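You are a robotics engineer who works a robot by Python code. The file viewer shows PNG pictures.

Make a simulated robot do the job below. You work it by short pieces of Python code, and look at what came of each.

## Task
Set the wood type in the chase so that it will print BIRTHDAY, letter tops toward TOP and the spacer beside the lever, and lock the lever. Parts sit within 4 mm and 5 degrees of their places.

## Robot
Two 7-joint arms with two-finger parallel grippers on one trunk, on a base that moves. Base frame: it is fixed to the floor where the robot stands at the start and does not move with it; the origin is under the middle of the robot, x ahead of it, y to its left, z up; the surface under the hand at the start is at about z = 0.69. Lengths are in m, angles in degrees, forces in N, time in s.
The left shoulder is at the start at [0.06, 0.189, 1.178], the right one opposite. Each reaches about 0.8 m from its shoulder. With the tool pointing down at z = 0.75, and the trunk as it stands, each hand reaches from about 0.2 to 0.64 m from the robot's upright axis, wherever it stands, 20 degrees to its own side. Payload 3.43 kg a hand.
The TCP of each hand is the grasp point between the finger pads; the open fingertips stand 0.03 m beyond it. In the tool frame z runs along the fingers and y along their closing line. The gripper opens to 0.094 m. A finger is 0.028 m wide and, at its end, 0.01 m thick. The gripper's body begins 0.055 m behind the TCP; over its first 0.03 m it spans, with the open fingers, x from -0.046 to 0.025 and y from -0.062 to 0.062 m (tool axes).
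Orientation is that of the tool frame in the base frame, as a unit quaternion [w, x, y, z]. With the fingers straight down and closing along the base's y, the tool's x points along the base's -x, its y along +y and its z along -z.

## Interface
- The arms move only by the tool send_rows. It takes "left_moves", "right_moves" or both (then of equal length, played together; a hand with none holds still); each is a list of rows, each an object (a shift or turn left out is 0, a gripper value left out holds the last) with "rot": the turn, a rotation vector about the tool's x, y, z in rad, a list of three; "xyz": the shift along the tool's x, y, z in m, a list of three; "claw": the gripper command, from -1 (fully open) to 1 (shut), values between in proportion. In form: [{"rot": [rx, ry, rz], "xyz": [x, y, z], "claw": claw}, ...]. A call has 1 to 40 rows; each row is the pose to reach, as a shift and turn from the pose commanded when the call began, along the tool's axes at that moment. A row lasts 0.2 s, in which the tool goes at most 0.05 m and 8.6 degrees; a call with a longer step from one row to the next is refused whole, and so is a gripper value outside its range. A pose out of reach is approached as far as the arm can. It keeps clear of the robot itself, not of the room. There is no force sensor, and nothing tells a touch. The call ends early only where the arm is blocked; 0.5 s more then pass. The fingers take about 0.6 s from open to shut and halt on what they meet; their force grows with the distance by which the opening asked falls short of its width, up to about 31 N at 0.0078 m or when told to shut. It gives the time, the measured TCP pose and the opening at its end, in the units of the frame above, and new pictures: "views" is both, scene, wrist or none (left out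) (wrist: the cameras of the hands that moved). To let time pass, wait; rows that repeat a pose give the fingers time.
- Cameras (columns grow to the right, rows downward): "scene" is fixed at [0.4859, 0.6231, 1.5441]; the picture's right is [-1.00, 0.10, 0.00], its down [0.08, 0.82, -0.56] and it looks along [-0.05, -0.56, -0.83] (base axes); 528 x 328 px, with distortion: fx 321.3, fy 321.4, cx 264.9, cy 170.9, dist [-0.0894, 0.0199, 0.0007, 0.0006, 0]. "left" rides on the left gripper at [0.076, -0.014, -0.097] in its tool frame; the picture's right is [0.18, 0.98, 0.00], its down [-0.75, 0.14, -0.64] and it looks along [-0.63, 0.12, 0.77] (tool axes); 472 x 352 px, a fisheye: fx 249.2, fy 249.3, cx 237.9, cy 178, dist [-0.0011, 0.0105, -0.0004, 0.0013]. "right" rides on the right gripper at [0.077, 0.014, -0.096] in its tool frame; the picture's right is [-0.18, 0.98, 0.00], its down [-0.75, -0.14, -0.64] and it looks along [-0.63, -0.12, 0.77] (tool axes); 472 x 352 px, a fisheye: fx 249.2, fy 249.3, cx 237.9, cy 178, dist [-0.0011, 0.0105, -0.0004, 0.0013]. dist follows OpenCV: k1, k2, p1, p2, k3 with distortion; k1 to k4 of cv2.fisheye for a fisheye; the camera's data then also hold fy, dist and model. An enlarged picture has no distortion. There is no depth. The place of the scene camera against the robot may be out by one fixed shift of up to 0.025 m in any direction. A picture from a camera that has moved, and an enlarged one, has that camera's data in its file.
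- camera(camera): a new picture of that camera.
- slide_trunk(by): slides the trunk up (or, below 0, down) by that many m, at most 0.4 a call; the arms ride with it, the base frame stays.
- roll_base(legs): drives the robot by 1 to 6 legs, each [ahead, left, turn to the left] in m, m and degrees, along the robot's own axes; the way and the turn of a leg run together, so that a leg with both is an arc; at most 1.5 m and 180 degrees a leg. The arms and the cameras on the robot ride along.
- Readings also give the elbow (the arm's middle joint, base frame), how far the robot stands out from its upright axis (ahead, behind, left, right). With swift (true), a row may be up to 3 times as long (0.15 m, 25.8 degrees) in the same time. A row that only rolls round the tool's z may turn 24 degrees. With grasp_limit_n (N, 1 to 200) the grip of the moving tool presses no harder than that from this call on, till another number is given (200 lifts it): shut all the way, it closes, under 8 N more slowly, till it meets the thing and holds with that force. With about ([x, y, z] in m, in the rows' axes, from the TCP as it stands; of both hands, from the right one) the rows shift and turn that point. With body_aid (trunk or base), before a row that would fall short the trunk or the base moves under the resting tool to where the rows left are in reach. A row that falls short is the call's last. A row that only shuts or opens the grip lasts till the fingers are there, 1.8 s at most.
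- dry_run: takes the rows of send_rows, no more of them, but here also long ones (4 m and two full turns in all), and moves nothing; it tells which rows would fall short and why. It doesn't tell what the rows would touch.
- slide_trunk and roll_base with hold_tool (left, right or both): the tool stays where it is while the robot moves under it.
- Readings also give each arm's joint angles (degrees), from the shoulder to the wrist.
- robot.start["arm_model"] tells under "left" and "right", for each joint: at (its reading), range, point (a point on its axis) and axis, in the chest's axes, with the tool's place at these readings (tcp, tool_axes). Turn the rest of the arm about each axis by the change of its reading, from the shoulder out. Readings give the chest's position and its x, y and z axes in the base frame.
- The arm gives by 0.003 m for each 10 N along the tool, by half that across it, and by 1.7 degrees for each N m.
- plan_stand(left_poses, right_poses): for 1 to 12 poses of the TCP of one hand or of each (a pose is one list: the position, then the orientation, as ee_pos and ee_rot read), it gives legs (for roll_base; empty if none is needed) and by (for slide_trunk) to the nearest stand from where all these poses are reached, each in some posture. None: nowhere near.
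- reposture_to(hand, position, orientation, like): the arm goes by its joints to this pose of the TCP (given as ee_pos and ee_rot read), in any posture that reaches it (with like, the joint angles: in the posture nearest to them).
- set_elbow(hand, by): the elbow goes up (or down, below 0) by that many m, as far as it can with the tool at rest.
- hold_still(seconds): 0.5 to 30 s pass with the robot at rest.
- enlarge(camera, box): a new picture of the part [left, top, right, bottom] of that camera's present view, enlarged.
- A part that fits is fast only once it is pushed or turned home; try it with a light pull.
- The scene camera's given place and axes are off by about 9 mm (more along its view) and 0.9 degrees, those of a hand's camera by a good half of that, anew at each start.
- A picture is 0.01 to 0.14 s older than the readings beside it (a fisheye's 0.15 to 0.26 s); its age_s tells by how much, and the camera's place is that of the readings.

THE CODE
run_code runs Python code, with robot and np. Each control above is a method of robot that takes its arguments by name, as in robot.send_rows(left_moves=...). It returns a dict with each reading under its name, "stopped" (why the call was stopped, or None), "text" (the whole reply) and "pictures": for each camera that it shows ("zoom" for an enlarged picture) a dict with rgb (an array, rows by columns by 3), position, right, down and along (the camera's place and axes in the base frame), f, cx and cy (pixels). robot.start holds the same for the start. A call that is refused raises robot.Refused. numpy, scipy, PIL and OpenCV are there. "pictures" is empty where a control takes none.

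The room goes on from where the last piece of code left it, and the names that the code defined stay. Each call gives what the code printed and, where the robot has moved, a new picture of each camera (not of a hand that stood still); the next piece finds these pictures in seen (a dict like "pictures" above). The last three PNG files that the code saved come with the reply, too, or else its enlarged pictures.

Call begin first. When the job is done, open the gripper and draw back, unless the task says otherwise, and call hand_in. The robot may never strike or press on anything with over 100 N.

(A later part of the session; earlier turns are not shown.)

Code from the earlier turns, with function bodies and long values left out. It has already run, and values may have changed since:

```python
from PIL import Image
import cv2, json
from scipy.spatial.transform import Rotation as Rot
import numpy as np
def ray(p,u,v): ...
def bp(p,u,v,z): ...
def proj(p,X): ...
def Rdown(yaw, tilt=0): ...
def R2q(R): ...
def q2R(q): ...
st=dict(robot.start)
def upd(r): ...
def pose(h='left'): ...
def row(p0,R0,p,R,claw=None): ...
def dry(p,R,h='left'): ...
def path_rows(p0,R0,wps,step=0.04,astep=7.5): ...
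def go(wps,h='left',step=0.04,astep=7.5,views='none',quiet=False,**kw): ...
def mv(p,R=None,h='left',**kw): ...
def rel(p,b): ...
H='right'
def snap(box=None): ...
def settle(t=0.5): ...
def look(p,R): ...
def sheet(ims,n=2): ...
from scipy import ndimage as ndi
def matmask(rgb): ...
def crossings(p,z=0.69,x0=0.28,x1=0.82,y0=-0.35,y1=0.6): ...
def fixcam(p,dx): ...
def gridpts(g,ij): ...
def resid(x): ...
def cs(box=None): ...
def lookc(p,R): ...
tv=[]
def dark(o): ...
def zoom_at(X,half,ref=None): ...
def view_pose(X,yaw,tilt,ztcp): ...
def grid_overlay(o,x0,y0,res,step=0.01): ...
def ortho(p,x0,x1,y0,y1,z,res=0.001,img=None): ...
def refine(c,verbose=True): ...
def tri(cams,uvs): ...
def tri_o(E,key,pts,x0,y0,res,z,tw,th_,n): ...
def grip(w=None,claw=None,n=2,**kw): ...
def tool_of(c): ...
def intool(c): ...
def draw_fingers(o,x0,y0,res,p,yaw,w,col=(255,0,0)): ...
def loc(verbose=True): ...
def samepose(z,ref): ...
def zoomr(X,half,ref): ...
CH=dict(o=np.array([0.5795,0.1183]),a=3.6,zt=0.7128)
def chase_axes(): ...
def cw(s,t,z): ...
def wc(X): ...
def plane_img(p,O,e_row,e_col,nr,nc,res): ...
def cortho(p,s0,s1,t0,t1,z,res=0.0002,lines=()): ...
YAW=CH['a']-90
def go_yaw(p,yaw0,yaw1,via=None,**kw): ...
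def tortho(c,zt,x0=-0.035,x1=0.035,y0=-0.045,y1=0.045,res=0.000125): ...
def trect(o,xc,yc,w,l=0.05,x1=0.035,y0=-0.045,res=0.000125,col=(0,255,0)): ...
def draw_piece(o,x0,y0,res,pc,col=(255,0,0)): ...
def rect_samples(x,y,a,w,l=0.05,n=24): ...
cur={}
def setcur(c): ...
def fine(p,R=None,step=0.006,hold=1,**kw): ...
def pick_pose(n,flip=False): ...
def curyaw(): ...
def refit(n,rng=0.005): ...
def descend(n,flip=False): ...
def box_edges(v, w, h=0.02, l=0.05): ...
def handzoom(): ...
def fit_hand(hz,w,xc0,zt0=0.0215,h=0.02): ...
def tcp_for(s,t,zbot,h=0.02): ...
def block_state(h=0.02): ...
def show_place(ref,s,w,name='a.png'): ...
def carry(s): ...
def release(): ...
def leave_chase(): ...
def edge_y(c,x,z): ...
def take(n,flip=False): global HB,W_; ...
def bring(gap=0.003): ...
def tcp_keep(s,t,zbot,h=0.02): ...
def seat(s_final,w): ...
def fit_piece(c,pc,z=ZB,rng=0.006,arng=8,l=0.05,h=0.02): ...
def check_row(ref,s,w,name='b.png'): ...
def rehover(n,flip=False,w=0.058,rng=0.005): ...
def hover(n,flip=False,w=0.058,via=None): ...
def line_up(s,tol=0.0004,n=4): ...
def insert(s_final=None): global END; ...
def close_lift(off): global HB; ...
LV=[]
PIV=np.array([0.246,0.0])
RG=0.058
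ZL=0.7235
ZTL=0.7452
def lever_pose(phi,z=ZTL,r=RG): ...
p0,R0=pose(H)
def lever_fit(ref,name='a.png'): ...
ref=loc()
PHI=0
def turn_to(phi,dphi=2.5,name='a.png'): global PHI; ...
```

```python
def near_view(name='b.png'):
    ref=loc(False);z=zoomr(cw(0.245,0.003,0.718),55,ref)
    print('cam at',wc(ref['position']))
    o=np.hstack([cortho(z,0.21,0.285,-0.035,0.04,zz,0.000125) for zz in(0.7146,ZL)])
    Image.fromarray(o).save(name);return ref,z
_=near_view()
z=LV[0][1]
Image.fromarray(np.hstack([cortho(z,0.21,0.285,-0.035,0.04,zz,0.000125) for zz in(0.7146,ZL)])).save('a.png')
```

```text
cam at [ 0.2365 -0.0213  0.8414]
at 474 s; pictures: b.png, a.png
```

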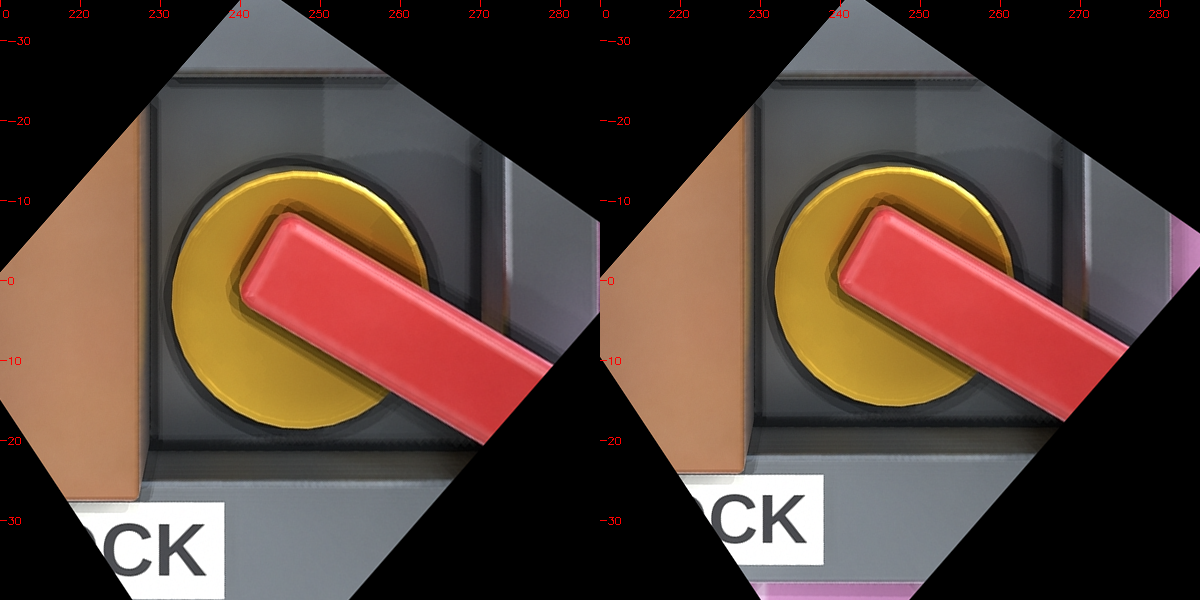

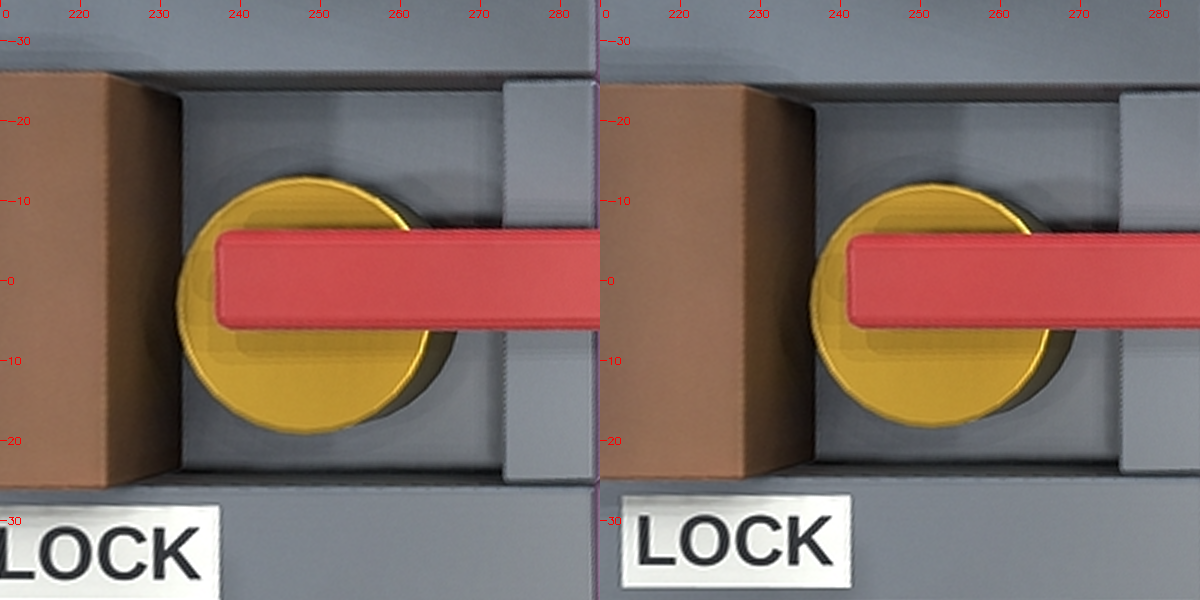

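```python
PIV=np.array([0.2486,-0.0006])
def lever_pose(phi,z=ZTL,r=0.056):
    f=np.radians(phi);R=Rdown(CH['a']+90-phi)
    return cw(PIV[0]+r*np.cos(f),PIV[1]+r*np.sin(f),z)-R[:,1]*(-0.0008),R
PHI=31
for ph in(45,60,68,75):
    a,lag=turn_to(ph)
    if lag[1]>0.0028: break
_=near_view()
```

```text
cmd 45 tool off (radial in, lag, down) mm [-0.5 -0.1  0.3] rot [0.2 0.5 0.2] open 0.0118
lever angle 46.1, from -7.5 to 72.0, side offset -0.55 mm
cmd 60 tool off (radial in, lag, down) mm [-0.6  0.3  0.3] rot [ 0.2  0.5 -0.1] open 0.0118
lever angle 61.0, from -7.7 to 72.1, side offset -0.67 mm
cmd 68 tool off (radial in, lag, down) mm [-0.7  0.7  0.2] rot [ 0.4  0.5 -0.3] open 0.0117
lever angle 68.1, from -7.8 to 62.9, side offset -0.54 mm
cmd 75 tool off (radial in, lag, down) mm [-0.8  0.7  0.4] rot [ 0.2  0.4 -0.4] open 0.0117
lever angle 75.0, from -7.7 to 64.6, side offset -0.56 mm
cam at [ 0.2554 -0.0237  0.8411]
at 481 s; pictures: scene, right, a.png, b.png
```

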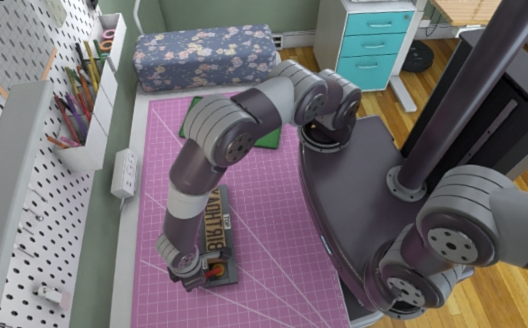

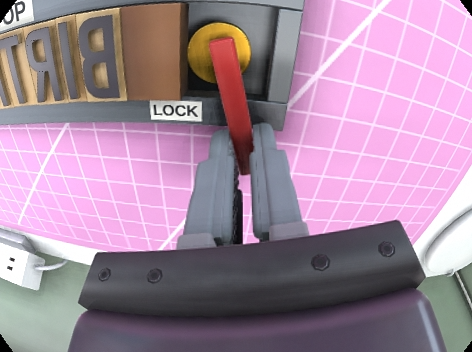

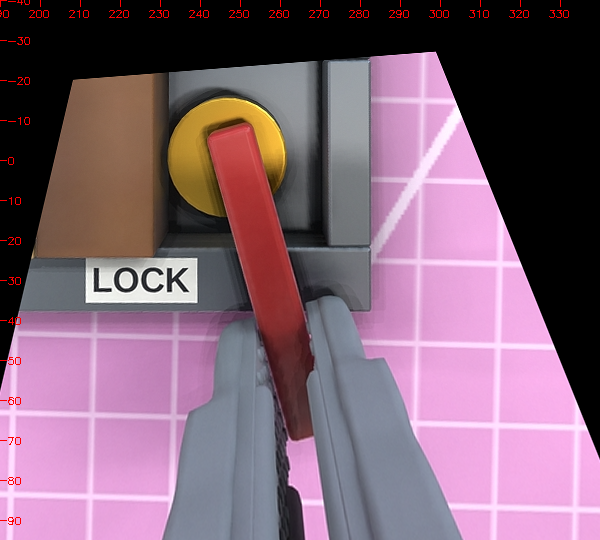

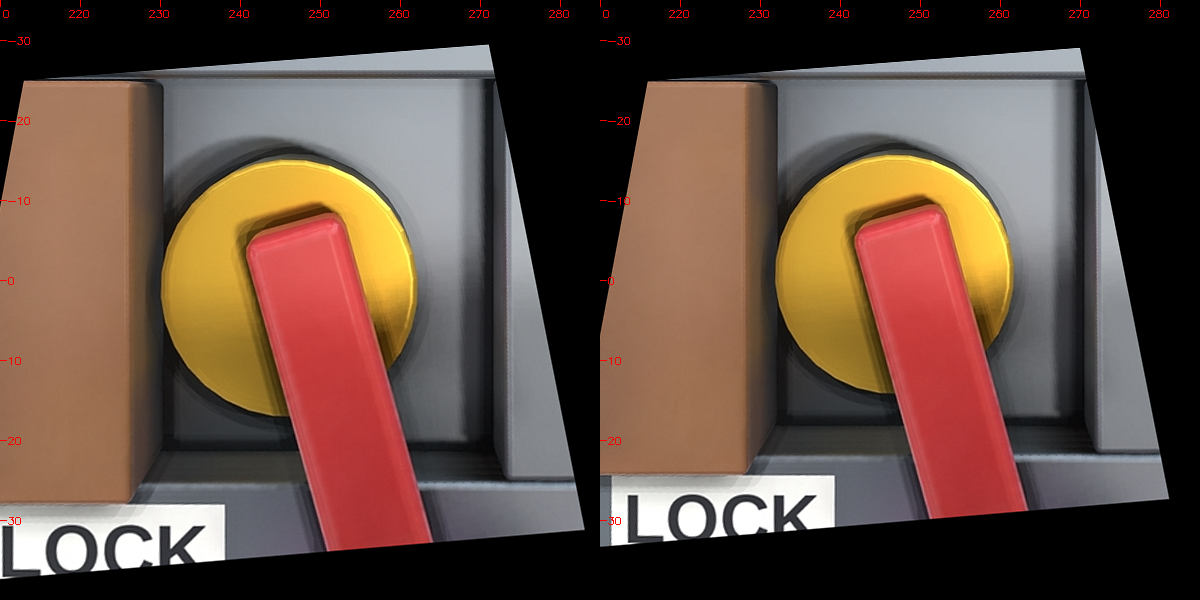

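```python
for ph in range(78,100,3):
    a,lag=turn_to(ph,dphi=1.5)
    if lag[1]>0.0025 or ph-a>2.5 or st[H+'_opening']>0.0128: break
_=near_view()
```

```text
cmd 78 tool off (radial in, lag, down) mm [-0.9  0.7  0.4] rot [ 0.1  0.3 -0.4] open 0.0117
lever angle 78.4, from -7.6 to 72.1, side offset -0.67 mm
cmd 81 tool off (radial in, lag, down) mm [-0.9  1.   0.4] rot [ 0.4  0.2 -0.5] open 0.0117
lever angle 80.8, from -7.5 to 63.5, side offset -0.58 mm
cmd 84 tool off (radial in, lag, down) mm [-0.9  1.   0.3] rot [ 0.4  0.2 -0.4] open 0.0117
lever angle 83.9, from -7.6 to 62.3, side offset -0.69 mm
cmd 87 tool off (radial in, lag, down) mm [-1.   1.   0.4] rot [ 0.4  0.3 -0.3] open 0.0117
lever angle 87.0, from -7.5 to 62.9, side offset -0.70 mm
cmd 90 tool off (radial in, lag, down) mm [-0.9  0.6  0.3] rot [ 0.3  0.3 -0.1] open 0.0117
lever angle 90.9, from -7.7 to 71.9, side offset -0.82 mm
cmd 93 tool off (radial in, lag, down) mm [-1.1  3.4  0.2] rot [ 0.2  0.2 -0.7] open 0.0128
lever angle 91.0, from -7.5 to 72.1, side offset -0.95 mm
cam at [ 0.2643 -0.0205  0.841 ]
at 488 s; pictures: scene, right, a.png, b.png
```

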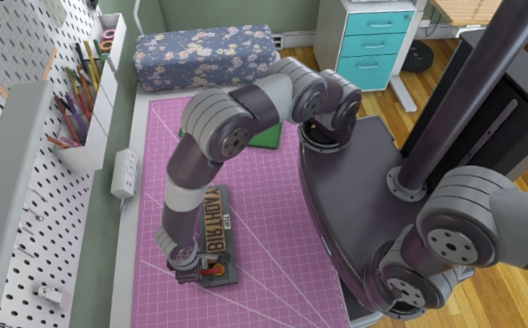

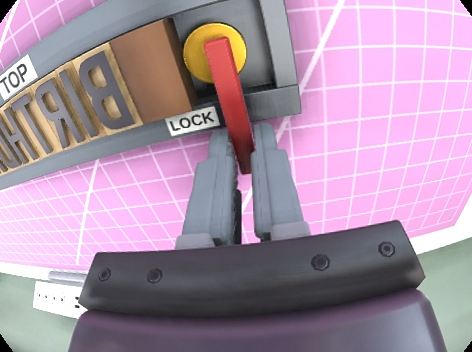

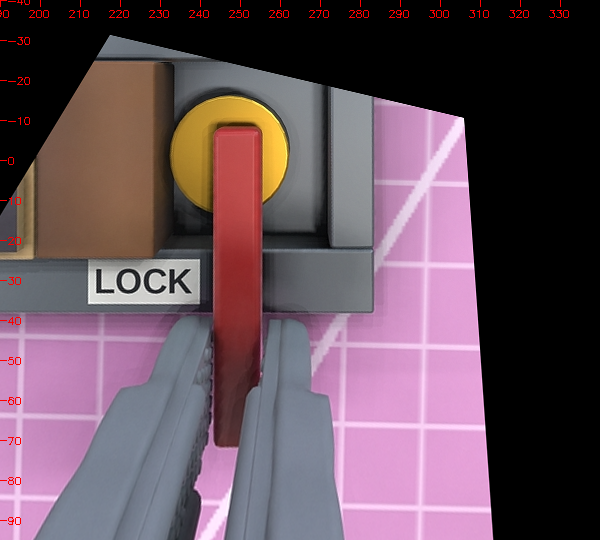

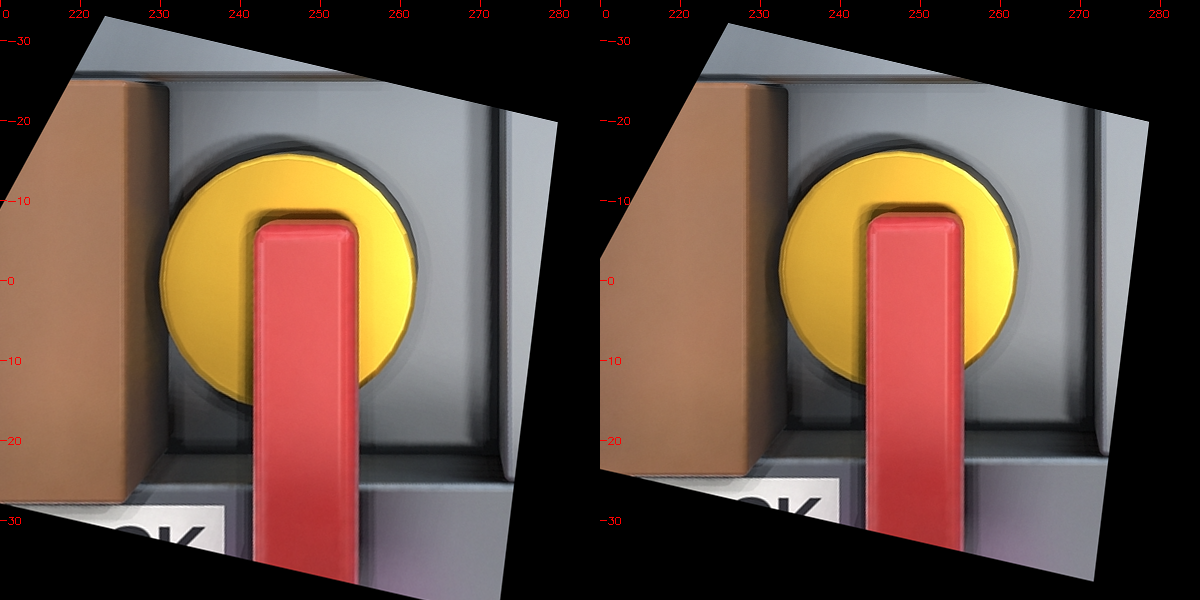

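```python
fine(*lever_pose(91.2))
print(grip(0.028,n=3))
fine(cur['p']+[0,0,0.015],step=0.005,hold=0);fine(cur['p']+[0,0,0.05],step=0.02)
grip(claw=-1)
go_yaw(cw(0.15,0.035,0.86),curyaw(),CH['a']+8,quiet=True);settle(2)
ref=loc()
et,es=chase_axes()
zs=[zoomr(cw(s_,0,0.721),62,ref) for s_ in(0.05,0.15,0.25)]
parts=[cortho(z,s0,s0+0.1,-0.055,0.08,0.721,0.00025) for z,s0 in zip(zs,(-0.005,0.095,0.195))]
o=np.hstack(parts)
Image.fromarray(o).save('a.png')
Image.fromarray(cortho(ref,-0.02,0.30,-0.05,0.05,0.724,0.0004)[:,::-1].copy()).save('b.png')
```

```text
0.0279
refine n 137 res 0.15 [-2.   2.3 -0.6] [-0.09  0.03 -0.05]
at 496 s; pictures: scene, right, a.png, b.png
```

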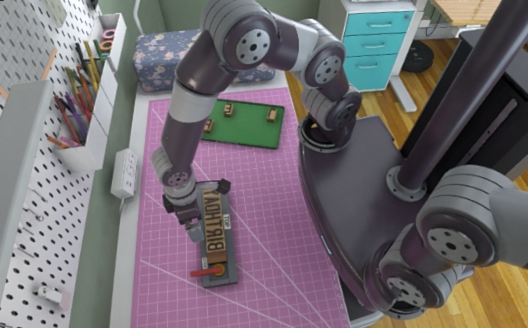

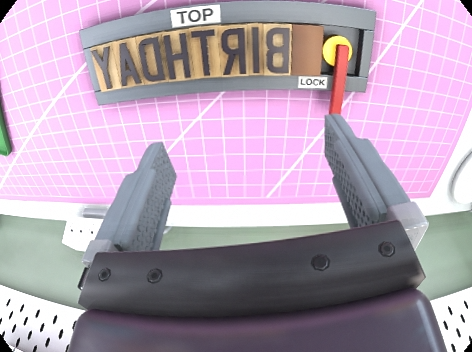

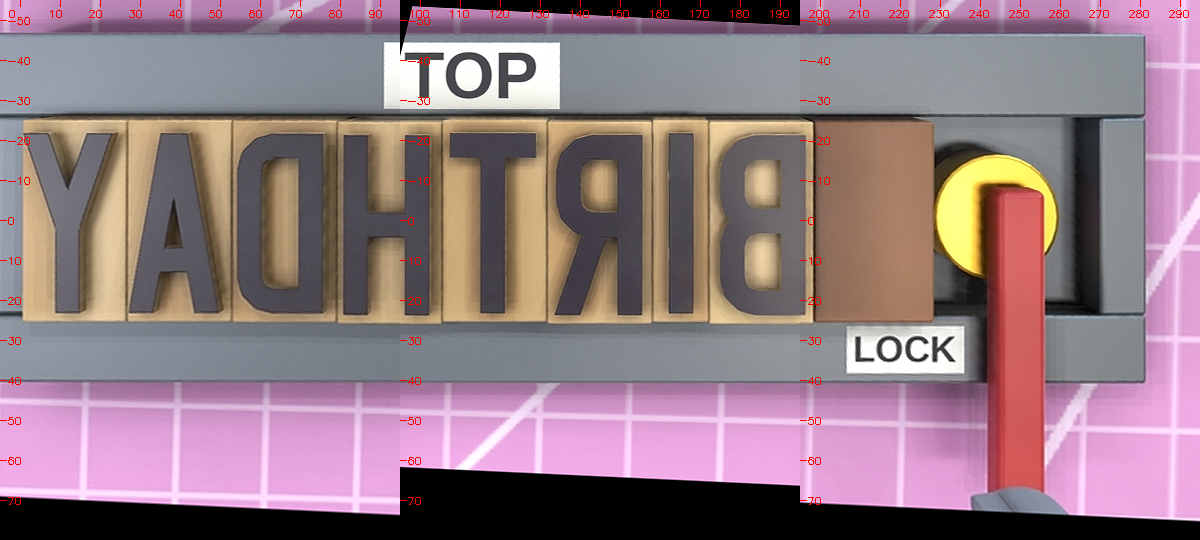

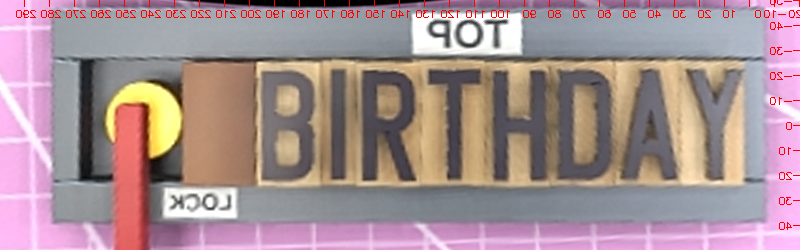

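```python
go([(cw(0.1,0.02,0.90),Rdown(0)),([0.55,-0.08,0.92],Rdown(-20)),([0.47,-0.16,0.93],Rdown(-30))],H)
settle(3)
z=robot.enlarge(camera='scene',box=[160,175,280,305])['pictures']['zoom'];Image.fromarray(z['rgb']).save('a.png')
c=cs();Image.fromarray(np.hstack([ortho(c,0.33,0.70,-0.31,-0.04,0.7165,0.0007),ortho(tv[2],0.33,0.70,-0.31,-0.04,0.7165,0.0007)])).save('b.png')
print(st['right_opening'],st['left_opening'])
```

```text
right at [ 0.4678 -0.1636  0.9275] err mm [-2.2 -3.6 -2.5] deg 0.4 open 0.0938
0.0938 0.094
at 502 s; pictures: scene, right, a.png, b.png
```

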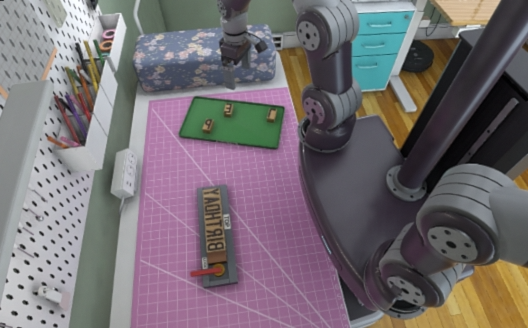

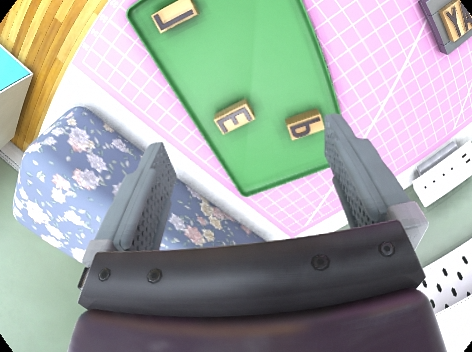

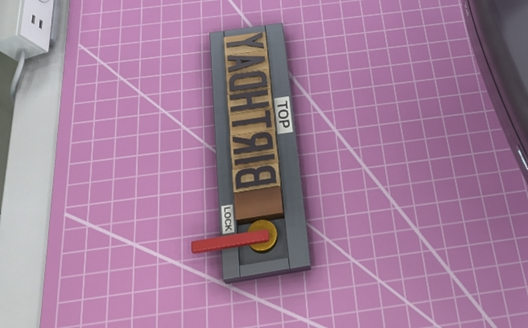

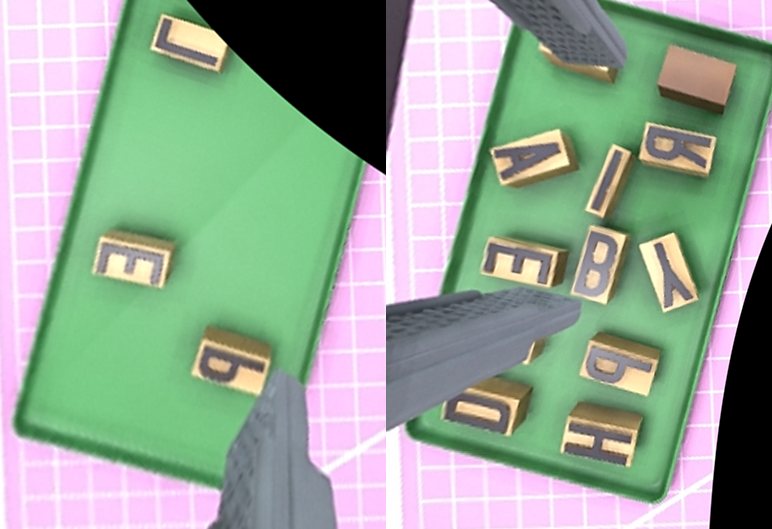

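Request:
hand_in()

```text
Handed in.
```

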